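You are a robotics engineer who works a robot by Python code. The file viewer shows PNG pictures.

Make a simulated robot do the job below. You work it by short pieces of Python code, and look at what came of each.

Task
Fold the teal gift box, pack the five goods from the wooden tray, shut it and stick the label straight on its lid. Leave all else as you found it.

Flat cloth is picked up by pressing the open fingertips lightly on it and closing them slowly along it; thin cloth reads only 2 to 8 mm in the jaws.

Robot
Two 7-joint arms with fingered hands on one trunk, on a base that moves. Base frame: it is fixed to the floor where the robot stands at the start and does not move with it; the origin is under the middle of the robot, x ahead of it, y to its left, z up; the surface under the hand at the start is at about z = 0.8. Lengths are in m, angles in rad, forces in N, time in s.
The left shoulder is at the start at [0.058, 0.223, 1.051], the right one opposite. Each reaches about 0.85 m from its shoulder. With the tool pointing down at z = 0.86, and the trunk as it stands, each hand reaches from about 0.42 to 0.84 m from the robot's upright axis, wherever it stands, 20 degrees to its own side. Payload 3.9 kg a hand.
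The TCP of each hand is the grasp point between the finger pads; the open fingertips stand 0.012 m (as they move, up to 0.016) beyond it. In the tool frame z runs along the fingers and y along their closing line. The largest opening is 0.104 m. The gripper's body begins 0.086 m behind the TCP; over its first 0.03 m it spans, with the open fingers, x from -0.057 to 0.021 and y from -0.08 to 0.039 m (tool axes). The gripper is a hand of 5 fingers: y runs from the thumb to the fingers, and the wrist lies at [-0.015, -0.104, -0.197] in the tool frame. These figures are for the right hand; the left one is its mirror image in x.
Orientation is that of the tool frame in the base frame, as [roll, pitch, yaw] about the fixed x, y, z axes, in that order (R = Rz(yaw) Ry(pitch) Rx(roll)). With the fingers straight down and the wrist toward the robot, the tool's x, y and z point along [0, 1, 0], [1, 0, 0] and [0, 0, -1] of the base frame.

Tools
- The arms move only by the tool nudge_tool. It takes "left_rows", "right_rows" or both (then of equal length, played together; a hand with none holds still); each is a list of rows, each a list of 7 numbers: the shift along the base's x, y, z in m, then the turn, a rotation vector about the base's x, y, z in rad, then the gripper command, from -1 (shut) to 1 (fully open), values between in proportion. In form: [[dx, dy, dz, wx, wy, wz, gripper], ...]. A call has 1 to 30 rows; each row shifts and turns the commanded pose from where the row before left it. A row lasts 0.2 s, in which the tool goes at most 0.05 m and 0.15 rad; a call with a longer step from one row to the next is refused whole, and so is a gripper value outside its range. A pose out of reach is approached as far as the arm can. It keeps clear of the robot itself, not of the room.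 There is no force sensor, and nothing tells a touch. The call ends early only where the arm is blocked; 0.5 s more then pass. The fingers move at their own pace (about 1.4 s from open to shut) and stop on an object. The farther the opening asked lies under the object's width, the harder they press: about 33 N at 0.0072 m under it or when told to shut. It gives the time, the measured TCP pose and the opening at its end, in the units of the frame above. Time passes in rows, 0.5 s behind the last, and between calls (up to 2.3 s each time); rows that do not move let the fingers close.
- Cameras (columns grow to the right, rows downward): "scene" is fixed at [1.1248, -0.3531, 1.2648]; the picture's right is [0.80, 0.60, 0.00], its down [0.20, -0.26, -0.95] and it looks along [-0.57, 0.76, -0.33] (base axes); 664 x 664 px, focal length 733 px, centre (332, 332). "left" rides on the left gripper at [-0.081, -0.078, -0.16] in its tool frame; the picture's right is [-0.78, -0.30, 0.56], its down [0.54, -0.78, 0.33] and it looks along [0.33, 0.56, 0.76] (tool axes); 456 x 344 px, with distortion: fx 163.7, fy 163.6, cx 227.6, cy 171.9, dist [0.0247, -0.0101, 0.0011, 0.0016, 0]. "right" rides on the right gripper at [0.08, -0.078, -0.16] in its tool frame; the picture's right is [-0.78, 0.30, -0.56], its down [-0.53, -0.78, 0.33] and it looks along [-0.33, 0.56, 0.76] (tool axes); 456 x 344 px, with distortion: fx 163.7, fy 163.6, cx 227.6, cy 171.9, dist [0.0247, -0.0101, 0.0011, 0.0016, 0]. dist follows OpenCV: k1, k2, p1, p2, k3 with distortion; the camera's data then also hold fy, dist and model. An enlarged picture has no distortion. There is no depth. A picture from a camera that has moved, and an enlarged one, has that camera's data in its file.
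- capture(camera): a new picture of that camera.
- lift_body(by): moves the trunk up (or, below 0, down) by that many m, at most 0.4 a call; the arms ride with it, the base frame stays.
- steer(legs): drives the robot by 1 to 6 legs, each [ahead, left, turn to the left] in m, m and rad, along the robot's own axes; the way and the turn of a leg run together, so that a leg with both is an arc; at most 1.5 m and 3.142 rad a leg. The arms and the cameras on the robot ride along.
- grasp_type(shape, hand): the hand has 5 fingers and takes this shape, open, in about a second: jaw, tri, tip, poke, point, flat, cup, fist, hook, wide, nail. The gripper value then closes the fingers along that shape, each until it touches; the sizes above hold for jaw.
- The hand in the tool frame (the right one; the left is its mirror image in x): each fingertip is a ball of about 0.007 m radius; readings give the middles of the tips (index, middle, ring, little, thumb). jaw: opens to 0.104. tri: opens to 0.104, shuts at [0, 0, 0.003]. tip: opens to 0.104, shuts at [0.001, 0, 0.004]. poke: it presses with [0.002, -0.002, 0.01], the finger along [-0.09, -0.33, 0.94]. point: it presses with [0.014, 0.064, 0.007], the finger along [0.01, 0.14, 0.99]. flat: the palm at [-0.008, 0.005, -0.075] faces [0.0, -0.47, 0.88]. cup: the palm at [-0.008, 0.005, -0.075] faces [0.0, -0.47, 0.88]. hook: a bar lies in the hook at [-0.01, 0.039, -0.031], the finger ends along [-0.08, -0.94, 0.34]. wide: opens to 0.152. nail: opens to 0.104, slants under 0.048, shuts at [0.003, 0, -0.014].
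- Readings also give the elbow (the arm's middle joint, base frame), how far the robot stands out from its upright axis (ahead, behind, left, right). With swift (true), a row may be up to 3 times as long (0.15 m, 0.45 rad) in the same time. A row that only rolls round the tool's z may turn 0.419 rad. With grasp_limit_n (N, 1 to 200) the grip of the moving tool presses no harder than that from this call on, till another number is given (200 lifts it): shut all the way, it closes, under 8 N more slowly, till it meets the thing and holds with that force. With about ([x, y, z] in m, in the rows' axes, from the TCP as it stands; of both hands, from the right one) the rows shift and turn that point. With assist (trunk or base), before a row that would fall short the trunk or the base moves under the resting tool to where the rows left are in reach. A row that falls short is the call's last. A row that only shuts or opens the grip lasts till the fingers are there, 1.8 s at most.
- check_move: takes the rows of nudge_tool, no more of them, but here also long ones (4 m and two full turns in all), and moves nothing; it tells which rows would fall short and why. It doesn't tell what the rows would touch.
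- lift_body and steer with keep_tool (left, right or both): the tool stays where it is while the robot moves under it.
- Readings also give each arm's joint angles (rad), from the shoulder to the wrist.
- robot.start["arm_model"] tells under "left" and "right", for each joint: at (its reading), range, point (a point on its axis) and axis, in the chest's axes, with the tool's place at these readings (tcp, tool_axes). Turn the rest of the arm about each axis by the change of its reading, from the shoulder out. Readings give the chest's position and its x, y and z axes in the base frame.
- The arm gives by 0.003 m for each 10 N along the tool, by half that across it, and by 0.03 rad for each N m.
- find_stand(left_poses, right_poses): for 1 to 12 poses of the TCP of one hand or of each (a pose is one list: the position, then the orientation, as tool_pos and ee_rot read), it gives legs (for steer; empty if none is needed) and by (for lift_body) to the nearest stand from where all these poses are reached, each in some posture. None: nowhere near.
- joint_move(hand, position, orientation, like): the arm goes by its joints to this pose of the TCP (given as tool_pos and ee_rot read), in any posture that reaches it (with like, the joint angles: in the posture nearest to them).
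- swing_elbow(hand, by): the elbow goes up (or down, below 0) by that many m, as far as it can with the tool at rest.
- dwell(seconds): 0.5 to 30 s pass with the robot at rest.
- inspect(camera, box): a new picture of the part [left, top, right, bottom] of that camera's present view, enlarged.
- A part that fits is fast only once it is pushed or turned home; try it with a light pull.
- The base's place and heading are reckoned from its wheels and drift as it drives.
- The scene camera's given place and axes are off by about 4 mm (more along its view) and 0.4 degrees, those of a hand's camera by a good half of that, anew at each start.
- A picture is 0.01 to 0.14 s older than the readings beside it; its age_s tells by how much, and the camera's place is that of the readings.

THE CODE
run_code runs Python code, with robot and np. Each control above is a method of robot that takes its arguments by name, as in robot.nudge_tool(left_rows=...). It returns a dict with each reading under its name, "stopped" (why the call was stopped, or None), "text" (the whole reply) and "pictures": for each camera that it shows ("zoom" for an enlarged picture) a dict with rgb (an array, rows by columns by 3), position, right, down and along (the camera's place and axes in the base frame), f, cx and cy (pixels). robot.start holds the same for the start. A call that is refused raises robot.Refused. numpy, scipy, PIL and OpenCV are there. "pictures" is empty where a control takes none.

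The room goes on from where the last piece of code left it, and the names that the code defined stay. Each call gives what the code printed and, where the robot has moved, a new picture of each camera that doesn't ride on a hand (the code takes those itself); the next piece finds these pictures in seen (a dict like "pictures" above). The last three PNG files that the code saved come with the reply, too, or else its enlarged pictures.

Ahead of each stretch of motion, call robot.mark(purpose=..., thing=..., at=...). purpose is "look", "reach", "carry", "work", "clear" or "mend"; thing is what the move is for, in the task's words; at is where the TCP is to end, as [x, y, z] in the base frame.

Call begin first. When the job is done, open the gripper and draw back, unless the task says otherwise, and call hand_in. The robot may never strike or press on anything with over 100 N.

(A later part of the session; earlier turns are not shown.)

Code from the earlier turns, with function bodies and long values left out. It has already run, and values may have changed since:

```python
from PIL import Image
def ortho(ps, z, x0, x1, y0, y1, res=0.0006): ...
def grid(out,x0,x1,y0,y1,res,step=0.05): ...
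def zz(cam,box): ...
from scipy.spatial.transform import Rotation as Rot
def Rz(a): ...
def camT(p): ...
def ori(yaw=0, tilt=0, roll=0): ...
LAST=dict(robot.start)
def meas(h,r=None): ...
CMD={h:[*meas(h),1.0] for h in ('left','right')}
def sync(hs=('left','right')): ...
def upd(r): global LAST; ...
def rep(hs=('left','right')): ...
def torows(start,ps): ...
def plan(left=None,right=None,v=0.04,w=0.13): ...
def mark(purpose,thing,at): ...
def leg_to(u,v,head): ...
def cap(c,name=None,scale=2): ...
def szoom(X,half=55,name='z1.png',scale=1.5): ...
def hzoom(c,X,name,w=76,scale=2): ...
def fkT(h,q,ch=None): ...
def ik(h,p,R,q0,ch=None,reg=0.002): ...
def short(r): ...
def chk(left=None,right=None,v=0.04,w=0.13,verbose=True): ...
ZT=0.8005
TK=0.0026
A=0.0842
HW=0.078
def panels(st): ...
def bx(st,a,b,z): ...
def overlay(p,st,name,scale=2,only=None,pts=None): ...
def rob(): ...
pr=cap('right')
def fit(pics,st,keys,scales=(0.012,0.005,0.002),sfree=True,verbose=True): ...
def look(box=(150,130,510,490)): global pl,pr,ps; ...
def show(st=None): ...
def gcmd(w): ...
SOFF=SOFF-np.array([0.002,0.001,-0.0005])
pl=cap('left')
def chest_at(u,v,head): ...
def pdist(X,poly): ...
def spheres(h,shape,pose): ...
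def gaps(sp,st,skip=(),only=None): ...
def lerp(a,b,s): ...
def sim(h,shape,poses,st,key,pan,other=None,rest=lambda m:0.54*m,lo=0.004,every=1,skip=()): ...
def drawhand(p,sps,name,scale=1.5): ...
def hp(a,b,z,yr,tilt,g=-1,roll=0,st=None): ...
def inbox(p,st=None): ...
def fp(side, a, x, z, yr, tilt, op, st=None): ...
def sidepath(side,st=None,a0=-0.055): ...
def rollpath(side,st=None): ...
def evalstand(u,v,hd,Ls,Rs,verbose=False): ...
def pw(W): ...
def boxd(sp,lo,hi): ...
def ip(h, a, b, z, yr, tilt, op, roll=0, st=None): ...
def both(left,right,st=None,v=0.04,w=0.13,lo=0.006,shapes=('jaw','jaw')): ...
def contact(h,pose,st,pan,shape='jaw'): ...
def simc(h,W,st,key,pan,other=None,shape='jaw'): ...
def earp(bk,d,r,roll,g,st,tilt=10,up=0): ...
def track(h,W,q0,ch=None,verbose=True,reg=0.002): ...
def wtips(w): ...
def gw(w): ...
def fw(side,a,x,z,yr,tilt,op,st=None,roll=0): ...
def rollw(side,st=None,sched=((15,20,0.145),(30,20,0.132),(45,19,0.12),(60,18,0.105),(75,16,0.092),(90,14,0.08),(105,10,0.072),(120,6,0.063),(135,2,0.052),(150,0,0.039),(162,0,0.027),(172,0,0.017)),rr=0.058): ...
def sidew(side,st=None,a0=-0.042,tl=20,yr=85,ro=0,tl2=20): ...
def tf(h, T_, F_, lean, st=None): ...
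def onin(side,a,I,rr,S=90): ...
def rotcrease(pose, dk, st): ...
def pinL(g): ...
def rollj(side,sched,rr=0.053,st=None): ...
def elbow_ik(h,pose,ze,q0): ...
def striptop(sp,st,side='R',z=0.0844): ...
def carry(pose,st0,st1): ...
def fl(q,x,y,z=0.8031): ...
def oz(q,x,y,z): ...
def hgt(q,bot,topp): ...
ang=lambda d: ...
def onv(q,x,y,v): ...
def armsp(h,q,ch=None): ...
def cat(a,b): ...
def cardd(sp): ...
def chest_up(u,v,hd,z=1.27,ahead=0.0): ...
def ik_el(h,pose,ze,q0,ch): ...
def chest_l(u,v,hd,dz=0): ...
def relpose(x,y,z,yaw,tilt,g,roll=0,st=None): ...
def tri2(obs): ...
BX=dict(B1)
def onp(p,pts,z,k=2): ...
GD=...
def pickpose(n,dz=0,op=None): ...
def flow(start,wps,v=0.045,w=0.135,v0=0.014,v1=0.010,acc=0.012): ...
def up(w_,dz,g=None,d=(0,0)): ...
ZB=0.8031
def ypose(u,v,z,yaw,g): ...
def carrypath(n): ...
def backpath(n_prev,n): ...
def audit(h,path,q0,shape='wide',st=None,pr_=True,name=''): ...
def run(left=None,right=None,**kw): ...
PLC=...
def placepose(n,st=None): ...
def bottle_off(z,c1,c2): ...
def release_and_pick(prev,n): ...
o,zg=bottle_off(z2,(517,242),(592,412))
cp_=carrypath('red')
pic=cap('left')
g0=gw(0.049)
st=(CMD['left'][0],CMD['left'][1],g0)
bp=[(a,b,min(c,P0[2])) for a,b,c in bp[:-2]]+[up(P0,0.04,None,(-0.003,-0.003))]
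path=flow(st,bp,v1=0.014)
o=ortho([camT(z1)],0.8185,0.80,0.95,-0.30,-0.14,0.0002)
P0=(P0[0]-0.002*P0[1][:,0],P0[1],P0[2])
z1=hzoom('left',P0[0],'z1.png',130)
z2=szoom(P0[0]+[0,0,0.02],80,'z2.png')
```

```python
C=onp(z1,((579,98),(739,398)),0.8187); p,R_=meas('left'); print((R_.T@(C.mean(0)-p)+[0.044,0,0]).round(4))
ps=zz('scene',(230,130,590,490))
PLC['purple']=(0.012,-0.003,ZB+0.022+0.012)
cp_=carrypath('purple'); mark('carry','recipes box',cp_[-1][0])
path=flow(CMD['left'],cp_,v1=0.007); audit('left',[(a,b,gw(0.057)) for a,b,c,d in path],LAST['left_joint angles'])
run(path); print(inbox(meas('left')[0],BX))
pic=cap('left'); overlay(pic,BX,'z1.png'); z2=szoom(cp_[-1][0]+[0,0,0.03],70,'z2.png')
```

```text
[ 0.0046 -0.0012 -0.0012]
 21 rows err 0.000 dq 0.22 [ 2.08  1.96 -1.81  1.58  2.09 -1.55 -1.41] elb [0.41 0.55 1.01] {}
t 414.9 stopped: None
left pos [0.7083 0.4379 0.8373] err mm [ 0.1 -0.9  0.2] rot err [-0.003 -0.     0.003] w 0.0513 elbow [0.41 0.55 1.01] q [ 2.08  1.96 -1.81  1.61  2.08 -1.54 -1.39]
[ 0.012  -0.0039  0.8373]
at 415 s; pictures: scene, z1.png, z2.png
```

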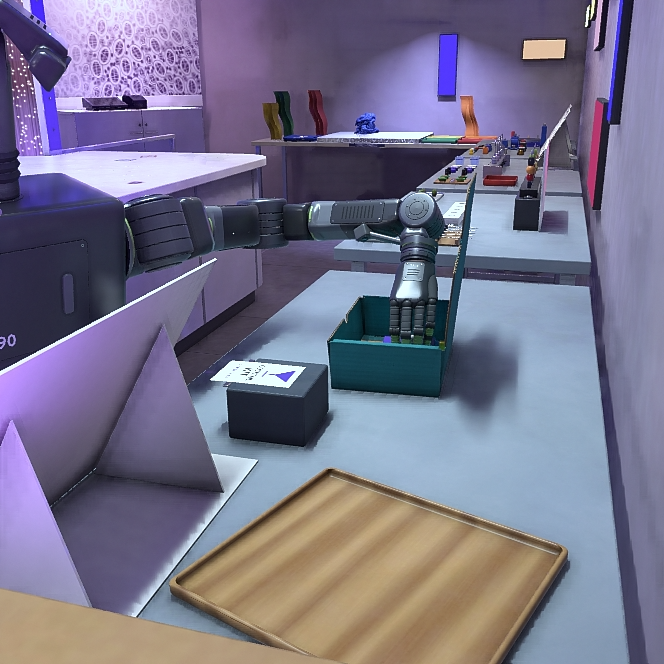

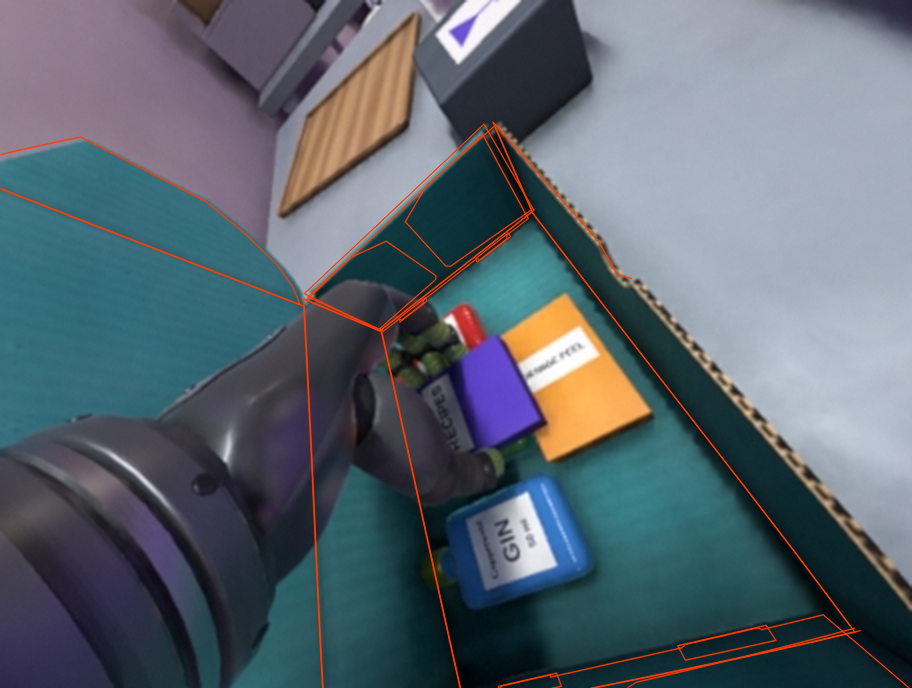

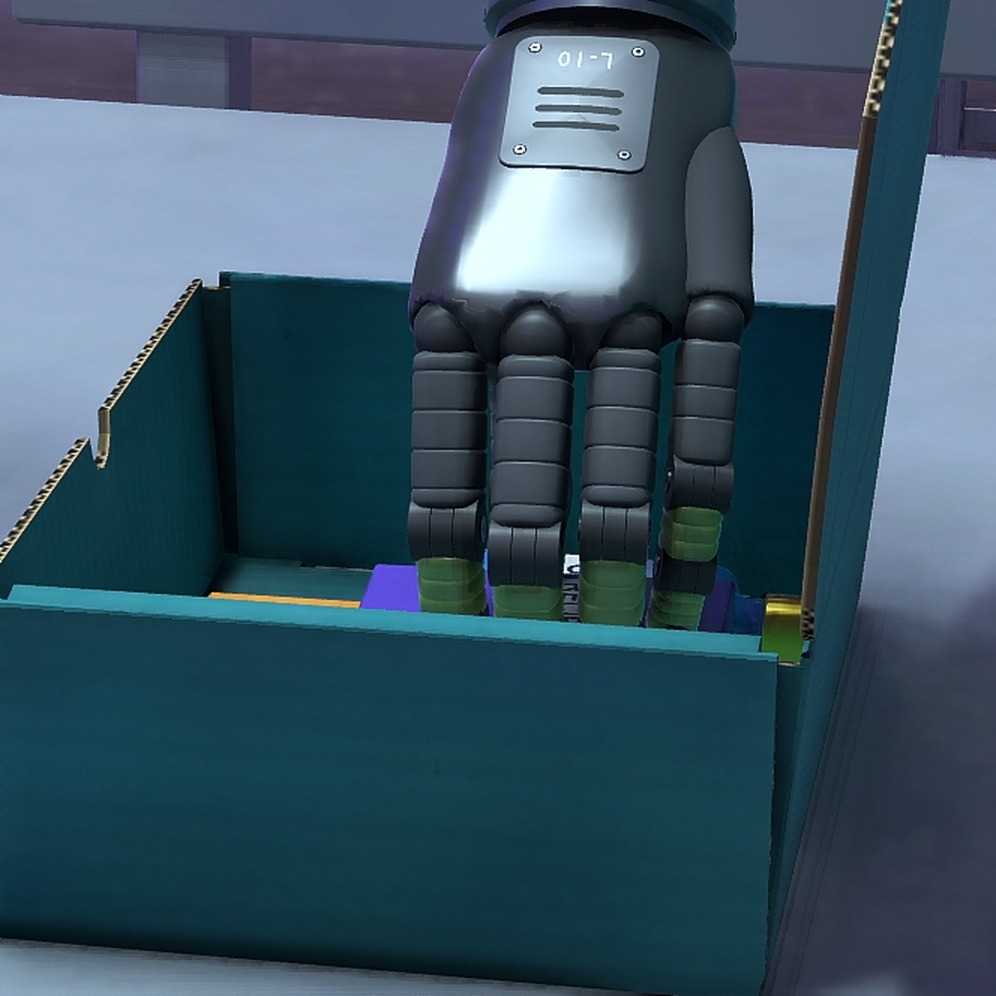

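```python
def bvec(st,x): return Rz(np.radians(st['yaw']))@np.array(x,float)
def lidf(st):
    bk=np.radians(90-st['Bk']); H=bx(st,A+HW*np.sin(bk),0,ZT+TK/2+HW*np.cos(bk)); ph=np.radians(st.get('Lid',0))-bk
    return H,bvec(st,[-np.sin(ph),0,np.cos(ph)]),bvec(st,[-np.cos(ph),0,-np.sin(ph)]),bvec(st,[0,1,0])
def flap_pt(s,S,r,st,th=None):
    H,es,ef,eb=lidf(st); th=np.radians(st.get('DL' if s>0 else 'DR',0) if th is None else th)
    return H+S*es+s*0.1195*eb+r*(np.cos(th)*s*eb+np.sin(th)*ef), -np.cos(th)*ef+np.sin(th)*s*eb
def sideR(s,psi,beta,st,gam=0):
    p,b_=np.radians(psi),np.radians(beta)
    z=np.array([np.sin(p),-s*np.cos(p),0]); y=np.array([np.cos(p),s*np.sin(p),0]); z=z*np.cos(b_)+np.array([0,0,-np.sin(b_)])
    M=np.c_[np.cross(y,z),y,z]; return Rz(np.radians(st['yaw']))@Rot.from_euler('y',-gam,degrees=True).as_matrix()@M
def lidst(st,phi,th,T=None):
    s={**st,'Lid':phi+90-st['Bk'],'DL':th,'DR':th}
    if T is not None: s['T']=T
    return s
BC={**BX,'u':0.60,'v':0.56,'yaw':0,'T':0,'DR':0}
print(flap_pt(1,0.133,0.069,lidst(BC,30,70))[0],panels(lidst(BC,30,70))['dustL'][5])
def near(sp,st,skip=(),lo=0.012): return {k:(round(v[0]*1000),str(v[1])) for k,v in gaps(sp,st,skip=skip).items() if v[0]<lo and not k.startswith('ear')}
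for S,r_ in ((0.115,0.048),):
  for psi,beta in ((70,15),(70,25),(70,35),(60,25)):
    for phi in (0,40,50,56):
        st=lidst(BC,phi,97); p,n=flap_pt(1,S,r_,st); R_=sideR(1,psi,beta,st,gam=(phi-50)*0.3); w_=(p-0.003*R_[:,2],R_,gw(0.003))
        sp=spheres('left','wide',w_); print(psi,beta,phi,near(sp,st),'wrist',inbox(sp[1][np.array(sp[0])=='wrist'][0],st).round(2))
```

```text
[0.56673332 0.70309939 0.96238943] [0.56673332 0.70309939 0.96238943]
70 15 0 {'dustL': (-2, 't0')} wrist [-0.16  0.08  1.09]
70 15 40 {'dustL': (-2, 't0')} wrist [-0.24  0.08  0.99]
70 15 50 {'dustL': (-2, 't0'), 'outL': (-5, 't3'), 'inL': (2, 't3')} wrist [-0.25  0.08  0.95]
70 15 56 {'dustL': (-2, 't0'), 'outL': (-8, 't2'), 'inL': (-5, 't2')} wrist [-0.25  0.08  0.93]
70 25 0 {'dustL': (-2, 't0')} wrist [-0.14  0.08  1.12]
70 25 40 {'dustL': (-2, 't0')} wrist [-0.23  0.08  1.02]
70 25 50 {'dustL': (-2, 't0'), 'outL': (-1, 't3'), 'inL': (5, 't3')} wrist [-0.24  0.08  0.99]
70 25 56 {'dustL': (-2, 't0'), 'outL': (-7, 't2'), 'inL': (-3, 't2')} wrist [-0.25  0.08  0.97]
70 35 0 {'dustL': (-3, 't0')} wrist [-0.12  0.07  1.14]
70 35 40 {'dustL': (-3, 't0')} wrist [-0.21  0.07  1.05]
70 35 50 {'dustL': (-3, 't0'), 'outL': (4, 't3'), 'inL': (8, 't2')} wrist [-0.23  0.07  1.02]
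70 35 56 {'dustL': (-3, 't0'), 'outL': (-6, 't2'), 'inL': (-2, 't2')} wrist [-0.23  0.07  1.  ]
60 25 0 {'dustL': (-4, 't0')} wrist [-0.15  0.12  1.12]
60 25 40 {'dustL': (-4, 't0')} wrist [-0.23  0.12  1.02]
60 25 50 {'dustL': (-4, 't0'), 'outL': (2, 't3'), 'inL': (6, 't2')} wrist [-0.24  0.12  0.99]
60 25 56 {'dustL': (-4, 't0'), 'outL': (-8, 't2'), 'inL': (-2, 't2')} wrist [-0.25  0.12  0.97]
at 415 s; pictures: none, as the robot has not moved
```

```python
look((230,130,590,490)); B1=fit([ps],BX,['u','v','yaw'],sfree=False,scales=(0.005,0.002))
for a,b in ((-0.068,0.078),(-0.072,0.084)):
    w_=hp(a,b,0.858,-90,0,gw(0.02)); print(a,b,near(spheres('left','wide',w_),BX))
p0,R0_,_=CMD['left']; D=np.array([-0.092,0.118,0])
w1=hp(-0.068,0.080,0.858,-90,0,gw(0.02))
st=(p0,R0_,gw(0.066))
PULL=[up(st,0.022),hp(-0.02,0.03,0.864,-90,0,gw(0.045)),w1,(w1[0]+D,ori(BX['yaw']-88,0),w1[2])]
path=flow(st,PULL,v=0.035,v1=0.012); Q=track('left',path,LAST['left_joint angles'],verbose=False); print(len(path),Q[::3].round(2),Q[-1].round(2),fkT('left',Q[-1])[2][3].round(2)); print(chk(path,None,0.049,0.148))
```

```text
{'u': 0.6961, 'v': 0.4362, 'yaw': 3.4} inliers [0.5] scene off [-0. -0. -0.]
-0.068 0.078 {'front': (6, 't0'), 'outL': (8, 'th'), 'inL': (1, 'th')}
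-0.072 0.084 {'front': (2, 't0'), 'outL': (2, 'th'), 'inL': (-4, 'th')}
10 [[ 2.09  1.95 -1.76  1.6   2.08 -1.59 -1.36]
 [ 2.07  2.14 -1.65  1.6   2.06 -1.76 -1.48]
 [ 2.02  2.27 -1.56  1.46  2.02 -1.92 -1.69]
 [ 1.89  2.28 -1.53  1.23  2.02 -1.98 -1.93]] [ 1.89  2.28 -1.53  1.23  2.02 -1.98 -1.93] [0.3  0.55 1.02]
10 rows; every row is in reach
True
at 415 s; pictures: scene, 830_zoom.png
```

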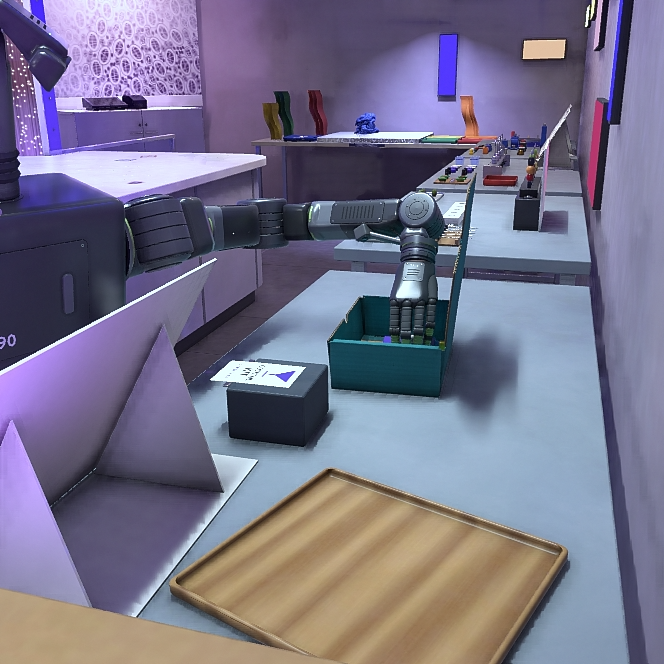

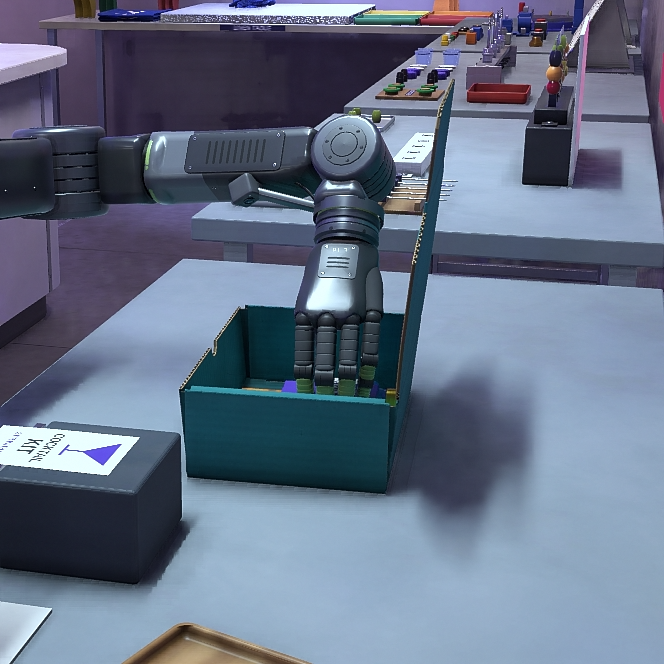

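```python
for a,b in ((-0.055,0.088),(-0.060,0.092)):
    w_=hp(a,b,0.858,-48,0,gw(0.02)); print(a,b,near(spheres('left','wide',w_),BX))
w1=hp(-0.058,0.089,0.858,-48,0,gw(0.02))
PULL=[up(st,0.022),hp(-0.022,0.04,0.866,-70,0,gw(0.04)),w1,(w1[0]+D,ori(BX['yaw']-40,0),w1[2])]
path=flow(st,PULL,v=0.03,v1=0.012); Q=track('left',path,LAST['left_joint angles'],verbose=False); print(len(path),Q[::3].round(2),Q[-1].round(2),fkT('left',Q[-1])[2][3].round(2)); print(chk(path,None,0.049,0.148))
for w_ in path[:8]: print(inbox(w_[0],BX).round(3),near(spheres('left','wide',w_),BX))
```

```text
-0.055 0.088 {'front': (3, 'th'), 'outL': (7, 'th'), 'inL': (0, 'th')}
-0.06 0.092 {'front': (-2, 'th'), 'outL': (3, 'th'), 'inL': (-4, 'th')}
12 [[ 2.09  1.95 -1.76  1.6   2.08 -1.59 -1.36]
 [ 2.06  2.19 -1.63  1.71  2.   -1.52 -1.11]
 [ 2.03  2.39 -1.57  1.75  1.92 -1.44 -0.95]
 [ 2.01  2.48 -1.5   1.58  1.94 -1.54 -1.11]] [ 1.99  2.5  -1.46  1.45  1.94 -1.59 -1.2 ] [0.24 0.52 0.99]
12 rows; every row is in reach
True
[ 0.012 -0.003  0.857] {}
[0.005 0.006 0.863] {}
[-0.011  0.026  0.866] {}
[-0.026  0.045  0.866] {}
[-0.039  0.062  0.862] {}
[-0.051  0.08   0.859] {'front': (8, 'th'), 'inL': (6, 'th')}
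[-0.066  0.1    0.858] {'front': (-8, 'th'), 'outL': (-5, 'th'), 'inL': (-8, 'th')}
[-0.083  0.125  0.858] {'front': (2, 'tt'), 'outL': (-8, 't2'), 'inL': (-9, 'f2')}
at 415 s; pictures: scene
```

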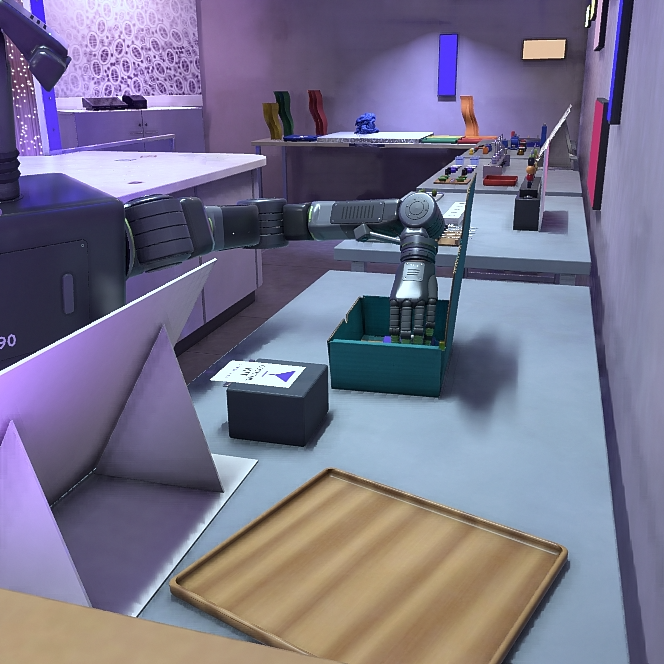

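```python
w1=hp(-0.056,0.088,0.858,-54,0,gw(0.02)); w2=(w1[0]+D,ori(BX['yaw']-54,0),w1[2])
pa=flow(st,[up(st,0.022),hp(-0.022,0.04,0.866,-72,0,gw(0.04)),w1],v=0.035,v1=0.012); pb=flow(w1,[w2],v=0.028,v0=0.012,v1=0.010,acc=0.006)
w3=(w2[0]+[0.012,-0.012,0.075],ori(BX['yaw']-54,0),gw(0.04)); pc_=flow(w2,[(w2[0]+[0.006,-0.006,0.02],w2[1],w2[2]),w3],v1=0.02)
Q=track('left',pa+pb+pc_,LAST['left_joint angles'],verbose=False); print(Q.max(0).round(2),Q.min(0).round(2))
mark('work','teal gift box',w2[0])
run([(None,None,gw(0.066),1)]+pa+pb+pc_)
look((200,130,560,490)); B1=fit([pl,ps],{**BX,'u':BX['u']+D[0],'v':BX['v']+D[1],'yaw':0},['u','v','yaw'],sfree=True); show(B1)
```

```text
[ 2.09  2.41 -1.28  1.73  2.08 -1.48 -1.02] [ 1.88  1.95 -1.76  1.34  1.95 -1.81 -1.42]
t 420.3 stopped: None
left pos [0.5537 0.6308 0.9325] err mm [-0.6 -0.3 -0.5] rot err [-0.001 -0.004  0.   ] w 0.0372 elbow [0.28 0.54 1.02] q [ 1.9   2.36 -1.27  1.38  2.03 -1.82 -1.27]
{'u': 0.5973, 'v': 0.5478, 'yaw': -1.5} inliers [0.53, 0.65] scene off [-1.2  4.   2.2]
at 420 s; pictures: scene, z1.png, z2.png, z3.png
```

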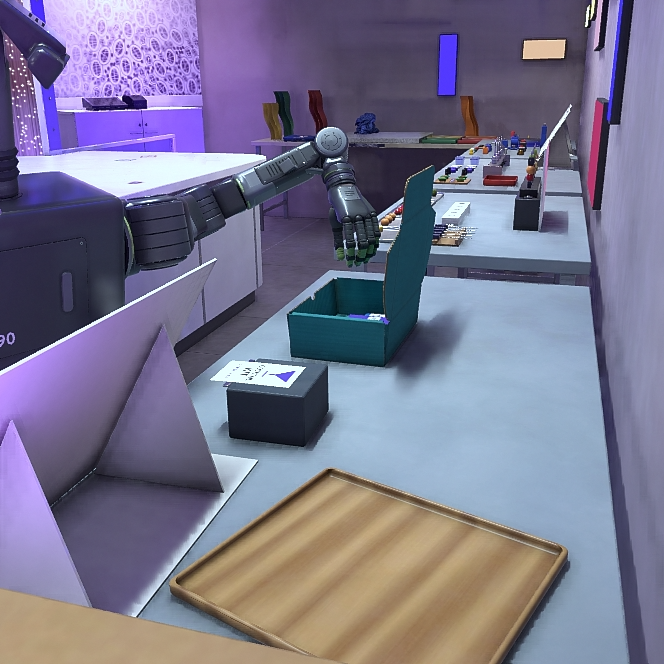

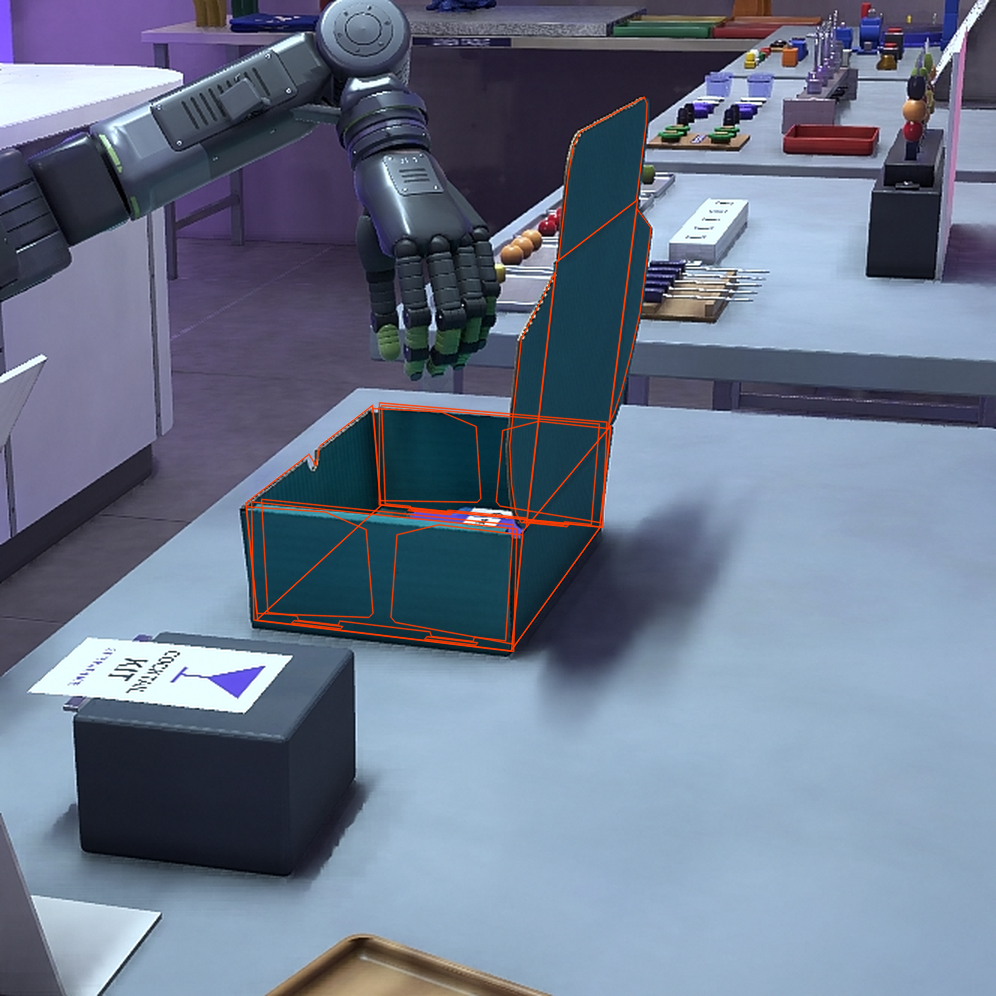

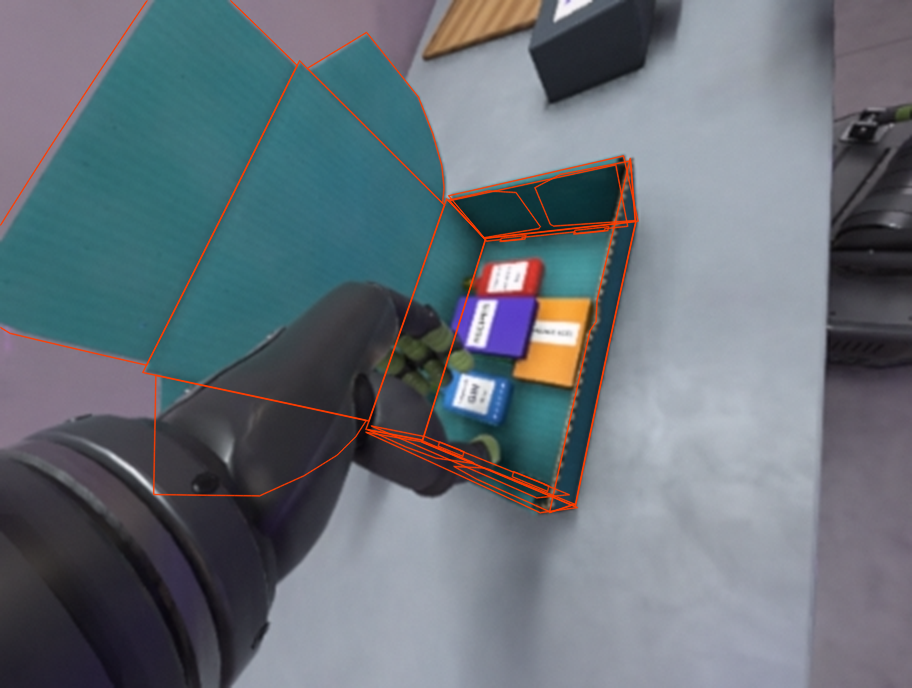

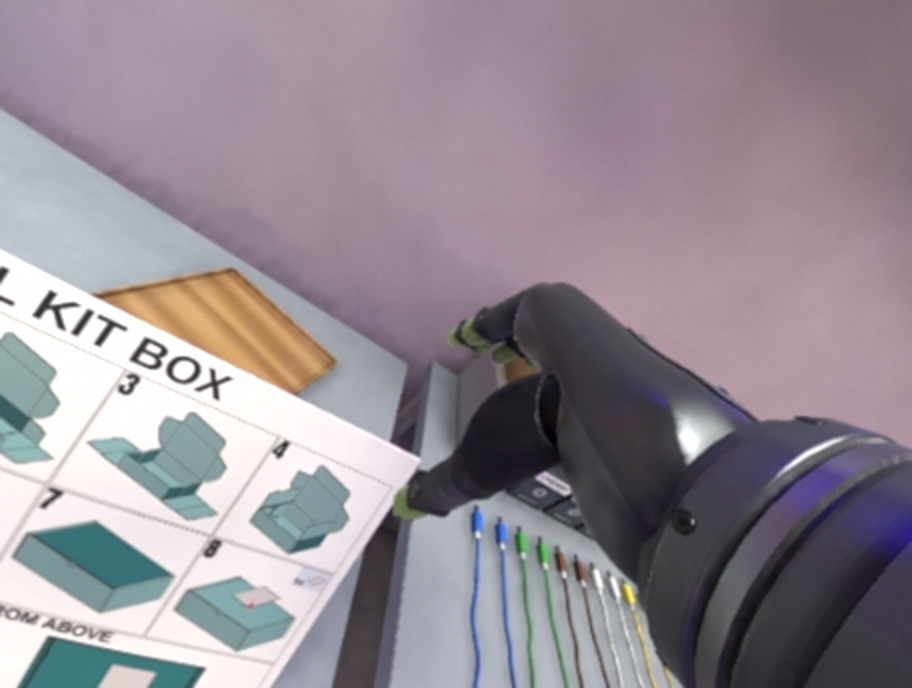

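```python
BX=dict(B1); BX.update(T=0,DR=0,DL=0,Lid=-1)
SP,RP=0.120,0.043
def gcm(h,w): return gw(w) if h=='left' else gcmd(w)
def dpose(s,phi,th,psi,beta,w,st=None,out=0,gam=0,dz=0,S=None,r_=None):
    st=lidst(st or BX,phi,th); p,n=flap_pt(s,S or SP,r_ or RP,st); R_=sideR(s,psi,beta,st,gam)
    return (p-(0.003+out)*R_[:,2]+[0,0,dz],R_,-1 if w is None else gcm('left' if s>0 else 'right',w))
FOLD=[(-4,6,25,50),(-4,15,30,50),(-4,30,37,50),(-4,45,43,50),(-4,60,48,50),(-4,75,53,50),(-4,88,56,50),(-4,100,58,50)]
LOWER=[(8,100,58,50,9),(20,99,58,50,18),(32,98,58,50,25),(43,97,58,50,30),(53,96,58,50,34)]
for w_,st_ in [(dpose(1,-4.8,0,22,50,0.045,out=o_),lidst(BX,-4.8,0)) for o_ in (0.04,0.02,0.0)]+[(dpose(1,f[0],f[1],f[2],f[3],0.004),lidst(BX,f[0],f[1])) for f in FOLD]+[(dpose(1,f[0],f[1],f[2],f[3],0.004,gam=f[4]),lidst(BX,f[0],f[1])) for f in LOWER]:
    sp=spheres('left','wide',w_); N=np.array(sp[0]); m=~np.isin(N,['t0','t1','t2','t3','tt']); g2=near((N[m],sp[1][m],sp[2][m]),st_,lo=0.008)
    print(round(st_['Lid']-90+st_['Bk']),st_['DL'],near(sp,st_,skip=('dustL',)),'body',g2,'wrist',inbox(sp[1][N=='wrist'][0],st_).round(2),'cam',inbox(sp[1][N=='cam'][0],st_).round(2))
```

```text
-5 0 {} body {} wrist [-0.06  0.28  1.17] cam [-0.01  0.2   1.22]
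-5 0 {} body {} wrist [-0.05  0.27  1.16] cam [-0.    0.18  1.21]
-5 0 {} body {} wrist [-0.05  0.25  1.14] cam [0.   0.17 1.19]
-4 6 {} body {'dustL': (5, 'f0')} wrist [-0.06  0.25  1.14] cam [-0.    0.17  1.19]
-4 15 {} body {'dustL': (6, 'f0')} wrist [-0.07  0.23  1.14] cam [-0.01  0.16  1.19]
-4 30 {} body {'dustL': (8, 'f0')} wrist [-0.09  0.21  1.14] cam [-0.02  0.14  1.19]
-4 45 {} body {} wrist [-0.1   0.18  1.14] cam [-0.03  0.12  1.19]
-4 60 {} body {} wrist [-0.11  0.16  1.15] cam [-0.03  0.11  1.19]
-4 75 {} body {'dustL': (6, 'th')} wrist [-0.12  0.13  1.15] cam [-0.03  0.09  1.19]
-4 88 {} body {'dustL': (1, 'th')} wrist [-0.12  0.11  1.15] cam [-0.03  0.07  1.19]
-4 100 {} body {'dustL': (-3, 'th')} wrist [-0.12  0.1   1.15] cam [-0.03  0.06  1.19]
8 100 {} body {'dustL': (-3, 'th')} wrist [-0.16  0.1   1.11] cam [-0.08  0.06  1.17]
20 99 {} body {'dustL': (-2, 'th')} wrist [-0.2   0.1   1.06] cam [-0.13  0.06  1.13]
32 98 {} body {'dustL': (-1, 'th')} wrist [-0.23  0.1   1.02] cam [-0.17  0.06  1.1 ]
43 97 {} body {'dustL': (0, 'th')} wrist [-0.25  0.1   0.98] cam [-0.19  0.06  1.06]
53 96 {'outL': (9, 't2')} body {'dustL': (1, 'th')} wrist [-0.26  0.1   0.94] cam [-0.21  0.07  1.03]
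at 420 s; pictures: none, as the robot has not moved
```

```python
FOLD=[(-4,6,25,50),(-4,15,30,50),(-4,30,37,50),(-4,45,44,50),(-4,60,50,50),(-4,75,56,50),(-4,88,60,50),(-4,100,62,50)]
LOWER=[(8,100,62,50,9),(20,99,62,50,18),(32,98,61,50,25),(44,97,60,50,30),(55,96,60,50,34)]
def holdpose(psi,beta,op,b,z,st=None,da=0.0):
    st=st or BX; R_=sideR(1,psi,beta,st); tip=np.array([-0.006,0.007+op/2,0.004])
    aw=A+TK/2+(z-0.802)*np.tan(np.radians(90-st['Bk']))+0.007+da
    return (bx(st,aw,b,z)-R_@tip,R_,gw(op))
for psi,beta,op,b,z in ((-20,45,0.10,0.10,0.845),(-25,45,0.10,0.095,0.84),(-25,55,0.10,0.095,0.84),(-30,45,0.10,0.085,0.84),(-20,45,0.13,0.085,0.845),(-25,35,0.10,0.09,0.85)):
    w_=holdpose(psi,beta,op,b,z); sp=spheres('left','wide',w_); N=np.array(sp[0]); out={}
    for phi in (40,60,90):
        for k,v_ in near(sp,lidst(BX,phi,90,60),lo=0.01).items():
            if k not in out or v_[0]<out[k][0]: out[k]=v_
    print((psi,beta,op,b,z),out,'wrist',inbox(sp[1][N=='wrist'][0],BX).round(2),[inbox(sp[1][N==t_][-1],BX).round(3).tolist() for t_ in ('t0','t1','t2','tt')])
```

```text
(-20, 45, 0.1, 0.1, 0.845) {'back': (-2, 'f0'), 'lid': (3, 'f0'), 'dustL': (5, 'f0'), 'outL': (0, 'f0'), 'inL': (7, 'f0')} wrist [-0.    0.3   0.97] [[0.096, 0.101, 0.846], [0.1, 0.111, 0.833], [0.106, 0.125, 0.824], [-0.011, 0.145, 0.842]]
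(-25, 45, 0.1, 0.095, 0.84) {'back': (-2, 'f0'), 'lid': (3, 'f0'), 'dustL': (5, 'f0'), 'outL': (1, 'f0'), 'inL': (7, 'f0')} wrist [0.02 0.31 0.97] [[0.095, 0.096, 0.841], [0.1, 0.106, 0.828], [0.107, 0.119, 0.819], [-0.007, 0.149, 0.837]]
(-25, 55, 0.1, 0.095, 0.84) {'back': (-5, 'f0'), 'lid': (-4, 'f0'), 'dustL': (-2, 'f0'), 'outL': (-1, 'f0'), 'inL': (2, 'f0')} wrist [0.01 0.28 0.99] [[0.095, 0.096, 0.841], [0.101, 0.108, 0.83], [0.109, 0.122, 0.824], [-0.007, 0.149, 0.838]]
(-30, 45, 0.1, 0.085, 0.84) {'back': (0, 't0'), 'lid': (1, 'f0'), 'dustL': (3, 'f0'), 'outL': (4, 'f0'), 'inL': (8, 'f0')} wrist [0.03 0.3  0.97] [[0.095, 0.086, 0.841], [0.101, 0.095, 0.828], [0.109, 0.108, 0.819], [-0.002, 0.147, 0.837]]
(-20, 45, 0.13, 0.085, 0.845) {'back': (-8, 'f0'), 'lid': (-7, 'f0'), 'dustL': (-6, 'f0'), 'outL': (-5, 'f0'), 'inL': (-3, 'f0')} wrist [-0.02  0.29  0.97] [[0.098, 0.09, 0.851], [0.101, 0.102, 0.837], [0.106, 0.115, 0.828], [-0.037, 0.145, 0.847]]
(-25, 35, 0.1, 0.09, 0.85) {'back': (0, 't0'), 'lid': (4, 'f0'), 'dustL': (6, 'f0'), 'outL': (4, 'tt'), 'inL': (10, 'f0')} wrist [0.02 0.32 0.95] [[0.096, 0.091, 0.851], [0.1, 0.099, 0.836], [0.106, 0.11, 0.824], [-0.006, 0.143, 0.846]]
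at 420 s; pictures: none, as the robot has not moved
```

```python
c_=bx(BX,-0.58,0,0); STC=(c_[0],c_[1],BX['yaw']); lg=leg_to(*STC); print(STC,lg)
ql=np.array(LAST['left_joint angles']); qr=np.array(LAST['right_joint angles']); s0=np.array(rob()); pos=s0[:2].copy(); h=np.radians(s0[2]); M=40; pl0=meas('left')
for i in range(M):
    pos+= (Rz(h+lg[2]/M/2)@[lg[0]/M,lg[1]/M,0])[:2]; h+=lg[2]/M; ch=chest_at(pos[0],pos[1],np.degrees(h)); ql,e=ik('left',pl0[0],pl0[1],ql,ch)
    if i%8==7:
        p,R_,J=fkT('right',qr,ch); print(pos.round(2),ql.round(2),round(e,3),fkT('left',ql,ch)[2][3].round(2),'R',p.round(2),cardd(cat(armsp('right',qr,ch),spheres('right','jaw',(p,R_,0.8)))))
chC=ch; pr1=(p,R_,0.8)
def dustapp(s,start):
    mid=dpose(s,-4.8,0,20,50,0.045,out=0.075); mid=(mid[0]-bvec(BX,[0.035,0,0]),mid[1],mid[2])
    return flow(start,[mid,dpose(s,-4.8,0,22,50,0.045,out=0.045)],v1=0.015)
for s,hh,q_,st0 in ((1,'left',ql,(*pl0,gw(0.04))),(-1,'right',qr,pr1)):
    W=dustapp(s,st0); n0=len(W); W+=[dpose(s,-4.8,0,22,50,0.045)]+[dpose(s,*f[:4],0.004) for f in FOLD]+[dpose(s,*f[:4],0.004,gam=f[4]) for f in LOWER]
    Q=track(hh,W,q_,chC,verbose=False); print(hh,n0)
    for i in (n0//2,n0-1,n0,n0+4,n0+8,n0+11,len(W)-1): print('  ',Q[i].round(2),fkT(hh,Q[i],chC)[2][3].round(2),round(np.linalg.norm(fkT(hh,Q[i],chC)[0]-W[i][0]),3),cardd(armsp(hh,Q[i],chC)))
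    print([near(spheres(hh,'wide' if s>0 else 'jaw',w_),BX,lo=0.02) for w_ in W[:n0]])
```

```text
(np.float64(0.01748837659642344), np.float64(0.5630337096370974), np.float64(-1.5052933762762934)) [-0.3216597284446138, 0.45384504845537804, 0.4137935247743827]
[0.2  0.16] [ 1.94  2.32 -1.36  1.84  2.07 -1.59 -0.91] 0.0 [0.22 0.66 1.01] R [ 0.53 -0.19  1.16] (96, 'tt')
[0.17 0.27] [ 1.92  2.09 -1.4   2.12  2.01 -1.34 -0.55] 0.0 [0.22 0.79 1.03] R [ 0.52 -0.05  1.16] (100, 'tt')
[0.13 0.37] [ 1.87  1.68 -1.42  2.21  1.82 -1.17 -0.15] 0.0 [0.27 0.9  1.05] R [0.5  0.08 1.16] (114, 't1')
[0.08 0.47] [ 1.85  1.18 -1.45  2.08  1.63 -1.1   0.16] 0.0 [0.33 0.96 1.07] R [0.48 0.21 1.16] (189, 't3')
[0.02 0.56] [ 1.85  0.71 -1.49  1.76  1.54 -1.07  0.24] 0.0 [0.34 0.98 1.09] R [0.44 0.34 1.16] (303, 't3')
left 13
   [ 1.95  0.96 -1.39  1.68  1.59 -1.07  0.77] [0.28 1.04 1.1 ] 0.0 (773, 'fore')
   [ 1.91  0.83 -1.44  1.52  1.32 -0.99  1.39] [0.31 1.01 1.1 ] 0.0 (744, 'fore')
   [ 1.85  0.78 -1.47  1.51  1.23 -0.93  1.48] [0.33 1.   1.09] 0.0 (713, 'fore')
   [ 1.9   0.72 -1.51  1.76  0.91 -1.3   2.11] [0.34 0.98 1.1 ] 0.0 (643, 'fore')
   [ 1.93  0.5  -1.54  1.72  0.85 -1.66  2.47] [0.37 0.92 1.11] 0.0 (553, 'fore')
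   [ 1.79  0.58 -1.76  2.17  0.24 -1.82  2.91] [0.36 0.94 1.07] 0.0 (566, 'fore')
   [ 1.58  0.58 -1.86  2.21 -0.14 -1.91  2.97] [0.36 0.94 1.01] 0.0 (569, 'fore')
[{}, {}, {}, {}, {}, {}, {}, {}, {}, {}, {}, {}, {'dustL': (18, 't1')}]
right 11
   [ 2.28  1.08 -1.66  1.87  1.47 -1.    1.14] [0.21 0.06 1.14] 0.0 (241, 'fore')
   [ 2.09  0.84 -1.72  1.52  1.43 -0.86  1.42] [0.28 0.1  1.13] 0.0 (176, 'fore')
   [ 2.03  0.78 -1.75  1.52  1.34 -0.8   1.52] [0.3  0.12 1.12] 0.0 (174, 'fore')
   [ 2.1   0.72 -1.78  1.76  1.   -1.18  2.2 ] [0.3  0.13 1.14] 0.0 (205, 'elbow')
   [ 2.12  0.49 -1.79  1.72  0.99 -1.52  2.57] [0.34 0.2  1.16] 0.0 (212, 'elbow')
   [ 1.86  0.58 -1.84  2.18  0.29 -1.81  2.97] [0.34 0.17 1.08] 0.0 (163, 'elbow')
   [ 1.59  0.59 -1.86  2.21 -0.15 -1.91  2.97] [0.34 0.17 1.01] 0.0 (133, 'elbow')
[{}, {}, {}, {}, {}, {}, {}, {}, {}, {}, {'dustR': (18, 't1')}]
at 420 s; pictures: none, as the robot has not moved
```

```python
def dustseq(s,beta,gk=1.0):
    return [dpose(s,-4.8,0,22,beta,0.045,out=0.045),dpose(s,-4.8,0,22,beta,0.045)]+[dpose(s,*f[:3],beta,0.004) for f in FOLD]+[dpose(s,*f[:3],beta,0.004,gam=f[4]*gk) for f in LOWER]
for beta,gk in ((50,1),(40,0.7)):
  W=dustseq(1,beta,gk)
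  for ze in (1.02,0.96,0.90):
    q0,e=ik_el('left',W[0],ze,np.array([1.4,0.7,-1.0,1.5,1.3,-1.2,1.2]),chC); Q=track('left',W,q0,chC,verbose=False)
    print(beta,ze,q0.round(2),Q[9].round(2),Q[-1].round(2),fkT('left',Q[-1],chC)[2][3].round(2),'max',np.abs(Q[:,5]).max().round(2),np.abs(Q[:,6]).max().round(2),Q[:,1].min().round(2))
  st_=lidst(BX,55,96); print(near(spheres('left','wide',W[-1]),st_,skip=('dustL',)))
```

```text
50 1.02 [ 1.55  0.72 -0.88  1.52  1.07 -1.26  1.27] [ 1.57  0.41 -1.07  1.72  0.5  -1.89  2.18] [ 1.24  0.61 -1.49  2.21 -0.37 -1.83  2.66] [0.33 0.95 0.92] max 1.89 2.66 0.41
50 0.96 [ 1.35  0.51 -0.46  1.52  0.82 -1.5   1.1 ] [ 1.37  0.26 -0.77  1.72  0.2  -1.98  1.92] [ 0.92  0.54 -1.15  2.21 -0.55 -1.7   2.39] [0.29 0.93 0.85] max 1.98 2.39 0.26
50 0.9 [ 1.26  0.18 -0.03  1.52  0.45 -1.72  0.81] [ 1.16 -0.06 -0.38  1.72 -0.3  -1.95  1.47] [ 0.51  0.25 -0.69  2.21 -0.76 -1.38  1.98] [0.2  0.85 0.76] max 1.95 1.98 -0.06
{'outL': (4, 't2'), 'inL': (9, 't2')}
40 1.02 [ 1.53  0.85 -0.98  1.58  1.18 -1.01  1.37] [ 1.55  0.49 -1.14  1.84  0.44 -1.77  2.35] [ 1.25  0.65 -1.48  2.23 -0.3  -1.77  2.73] [0.32 0.96 0.93] max 1.81 2.73 0.49
40 0.96 [ 1.31  0.68 -0.57  1.58  1.   -1.23  1.24] [ 1.33  0.35 -0.83  1.84  0.19 -1.86  2.09] [ 0.94  0.58 -1.14  2.23 -0.45 -1.66  2.47] [0.29 0.95 0.86] max 1.86 2.47 0.35
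40 0.9 [ 1.17  0.36 -0.13  1.58  0.71 -1.51  1.  ] [ 1.11  0.08 -0.49  1.84 -0.18 -1.86  1.7 ] [ 0.57  0.34 -0.73  2.23 -0.62 -1.44  2.09] [0.22 0.88 0.77] max 1.86 2.09 0.08
{'outL': (3, 't2'), 'inL': (7, 't2')}
at 420 s; pictures: none, as the robot has not moved
```

```python
mark('reach','lid of the teal gift box',meas('left')[0])
r=upd(robot.steer(legs=[lg],keep_tool='left')); print(rob(),r['stopped'],short(r)); sync(); rep()
look((200,130,560,490)); B1=fit([pl,pr],BX,['u','v','yaw','Bk','F'],sfree=False); B2=fit([pl,pr,ps],B1,['u','v','yaw','Bk','F','Lid'],sfree=True); show(B2)
```

```text
(np.float64(0.02338366167135812), np.float64(0.5501823737333281), np.float64(-2.123716791918315)) None []
t 432.1 stopped: None
left pos [0.5617 0.609  0.9341] err mm [0. 0. 0.] rot err [0. 0. 0.] w 0.0372 elbow [0.36 0.96 1.08] q [ 1.82  0.71 -1.44  1.77  1.52 -1.1   0.25]
right pos [0.4445 0.3223 1.1616] err mm [0. 0. 0.] rot err [0. 0. 0.] w 0.0947 elbow [0.15 0.02 1.15] q [ 2.52  1.24 -1.5   2.16  1.64 -1.18  0.65]
{'u': 0.6044, 'v': 0.5396, 'yaw': -1.9, 'Bk': 85.3, 'F': 82.2} inliers [0.65, 0.58] scene off [0. 0. 0.]
{'u': 0.6035, 'v': 0.539, 'yaw': -1.5, 'Bk': 84.6, 'F': 86.5, 'Lid': 0.4} inliers [0.62, 0.53, 0.78] scene off [ 6.2 -1.   1.1]
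at 432 s; pictures: scene, z1.png, z2.png, z3.png
```

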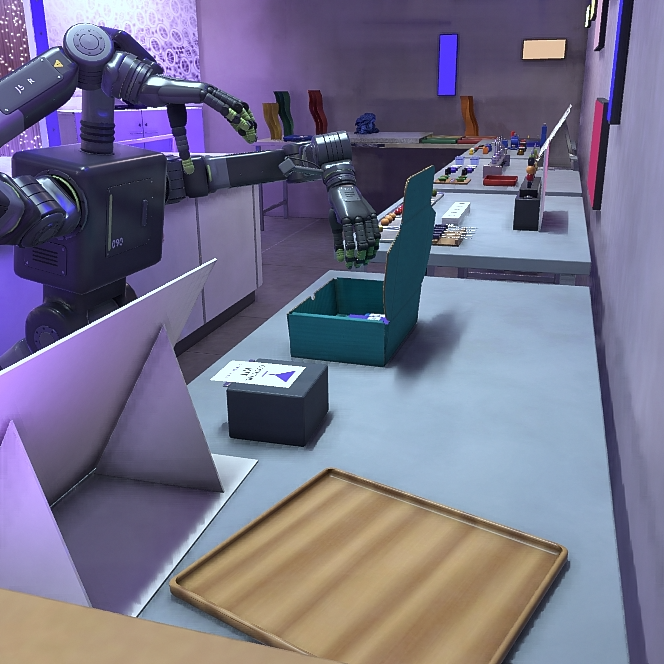

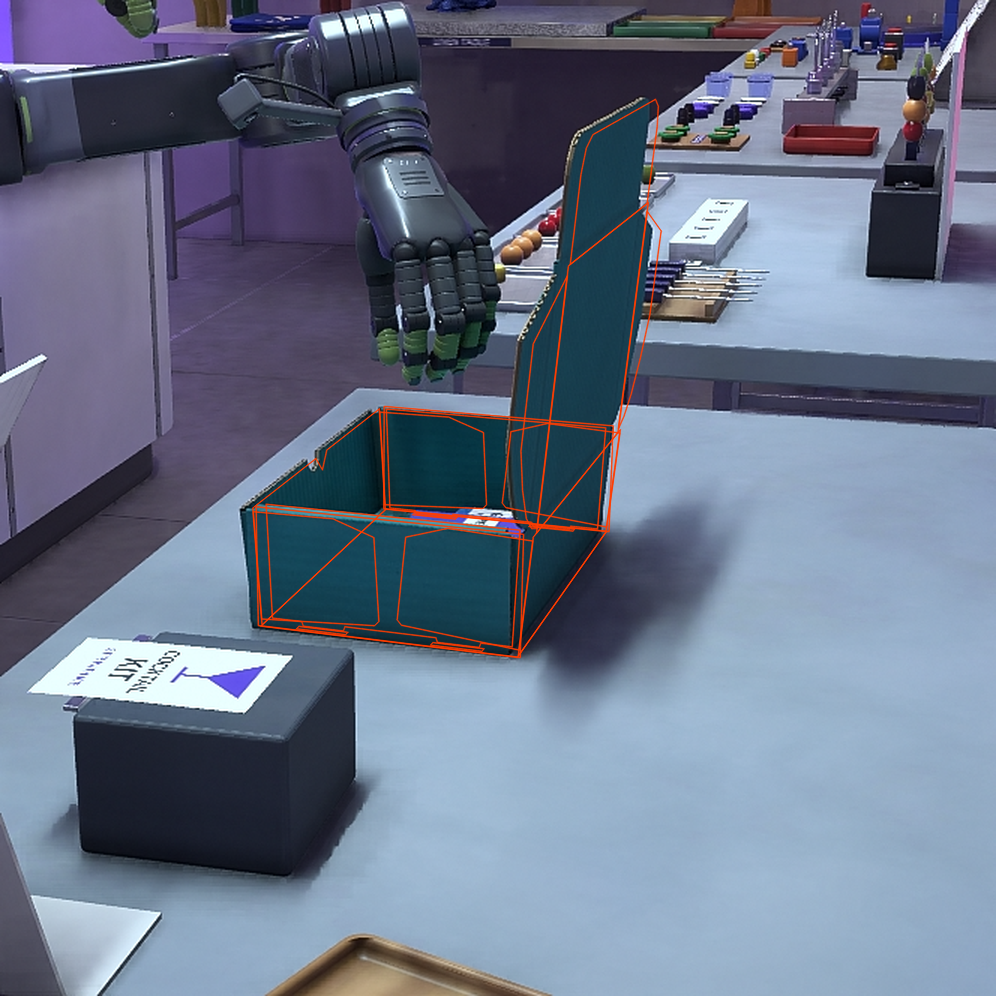

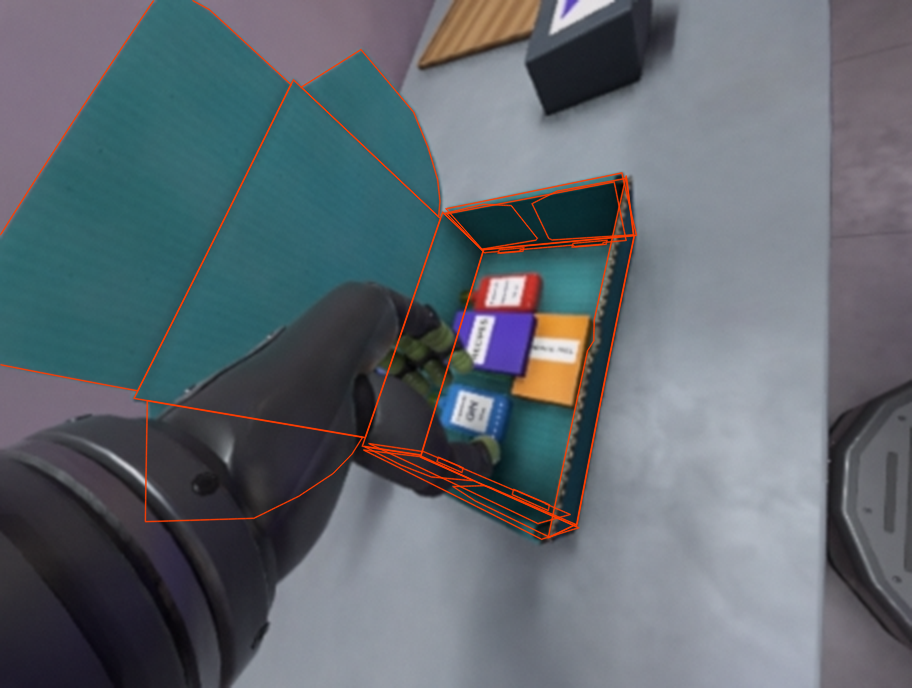

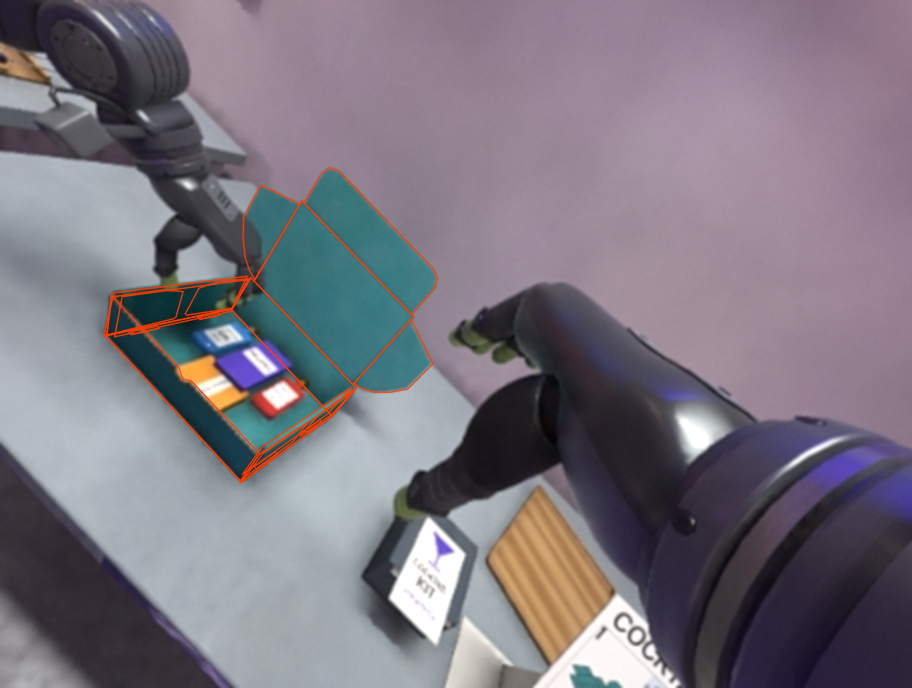

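```python
SOFF=SOFF-np.array([0.0062,-0.001,0.001])
BX.update(u=0.6038,v=0.5392,yaw=-1.7,Bk=85,F=84.5,Lid=0)
lab_r2=hzoom('right',np.array([0.565,0.15,0.875]),'z1.png',90)
BETA=40
def dustapp(s,start):
    mid=dpose(s,-5,0,20,BETA,0.045,out=0.07); mid=(mid[0]-bvec(BX,[0.04,0,0]),mid[1],mid[2])
    return flow(start,[mid,dpose(s,-5,0,22,BETA,0.045,out=0.04)],v1=0.015)
AL,AR=dustapp(1,CMD['left']),dustapp(-1,CMD['right']); print(len(AL),len(AR))
SL_,SR_=dustseq(1,40,0.7),dustseq(-1,40,0.7)
ps_,n=plan(AL+SL_[1:],AR+SR_[1:],0.049,0.148); k=2
r=robot.check_move(left_rows=torows(CMD['left'],ps_['left'][::-1][::k][::-1]),right_rows=torows(CMD['right'],ps_['right'][::-1][::k][::-1])); print(n,r['text'][:900])
print([near(spheres('left','wide',w_),BX,lo=0.02) for w_ in AL])
```

```text
14 12
28 every row is in reach
left fingertips at the last pose, as now bent (base frame): [[0.321, 0.839, 0.924], [0.316, 0.843, 0.909], [0.308, 0.848, 0.895], [0.293, 0.855, 0.886], [0.31, 0.787, 0.907]]
right fingertips at the last pose, as now bent (base frame): [[0.425, 0.564, 0.93], [0.426, 0.554, 0.915], [0.422, 0.545, 0.901], [0.408, 0.529, 0.892], [0.349, 0.631, 0.904]]
[{}, {}, {}, {}, {}, {}, {}, {}, {}, {}, {}, {}, {}, {'dustL': (15, 't1')}]
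at 432 s; pictures: scene, z1.png
```

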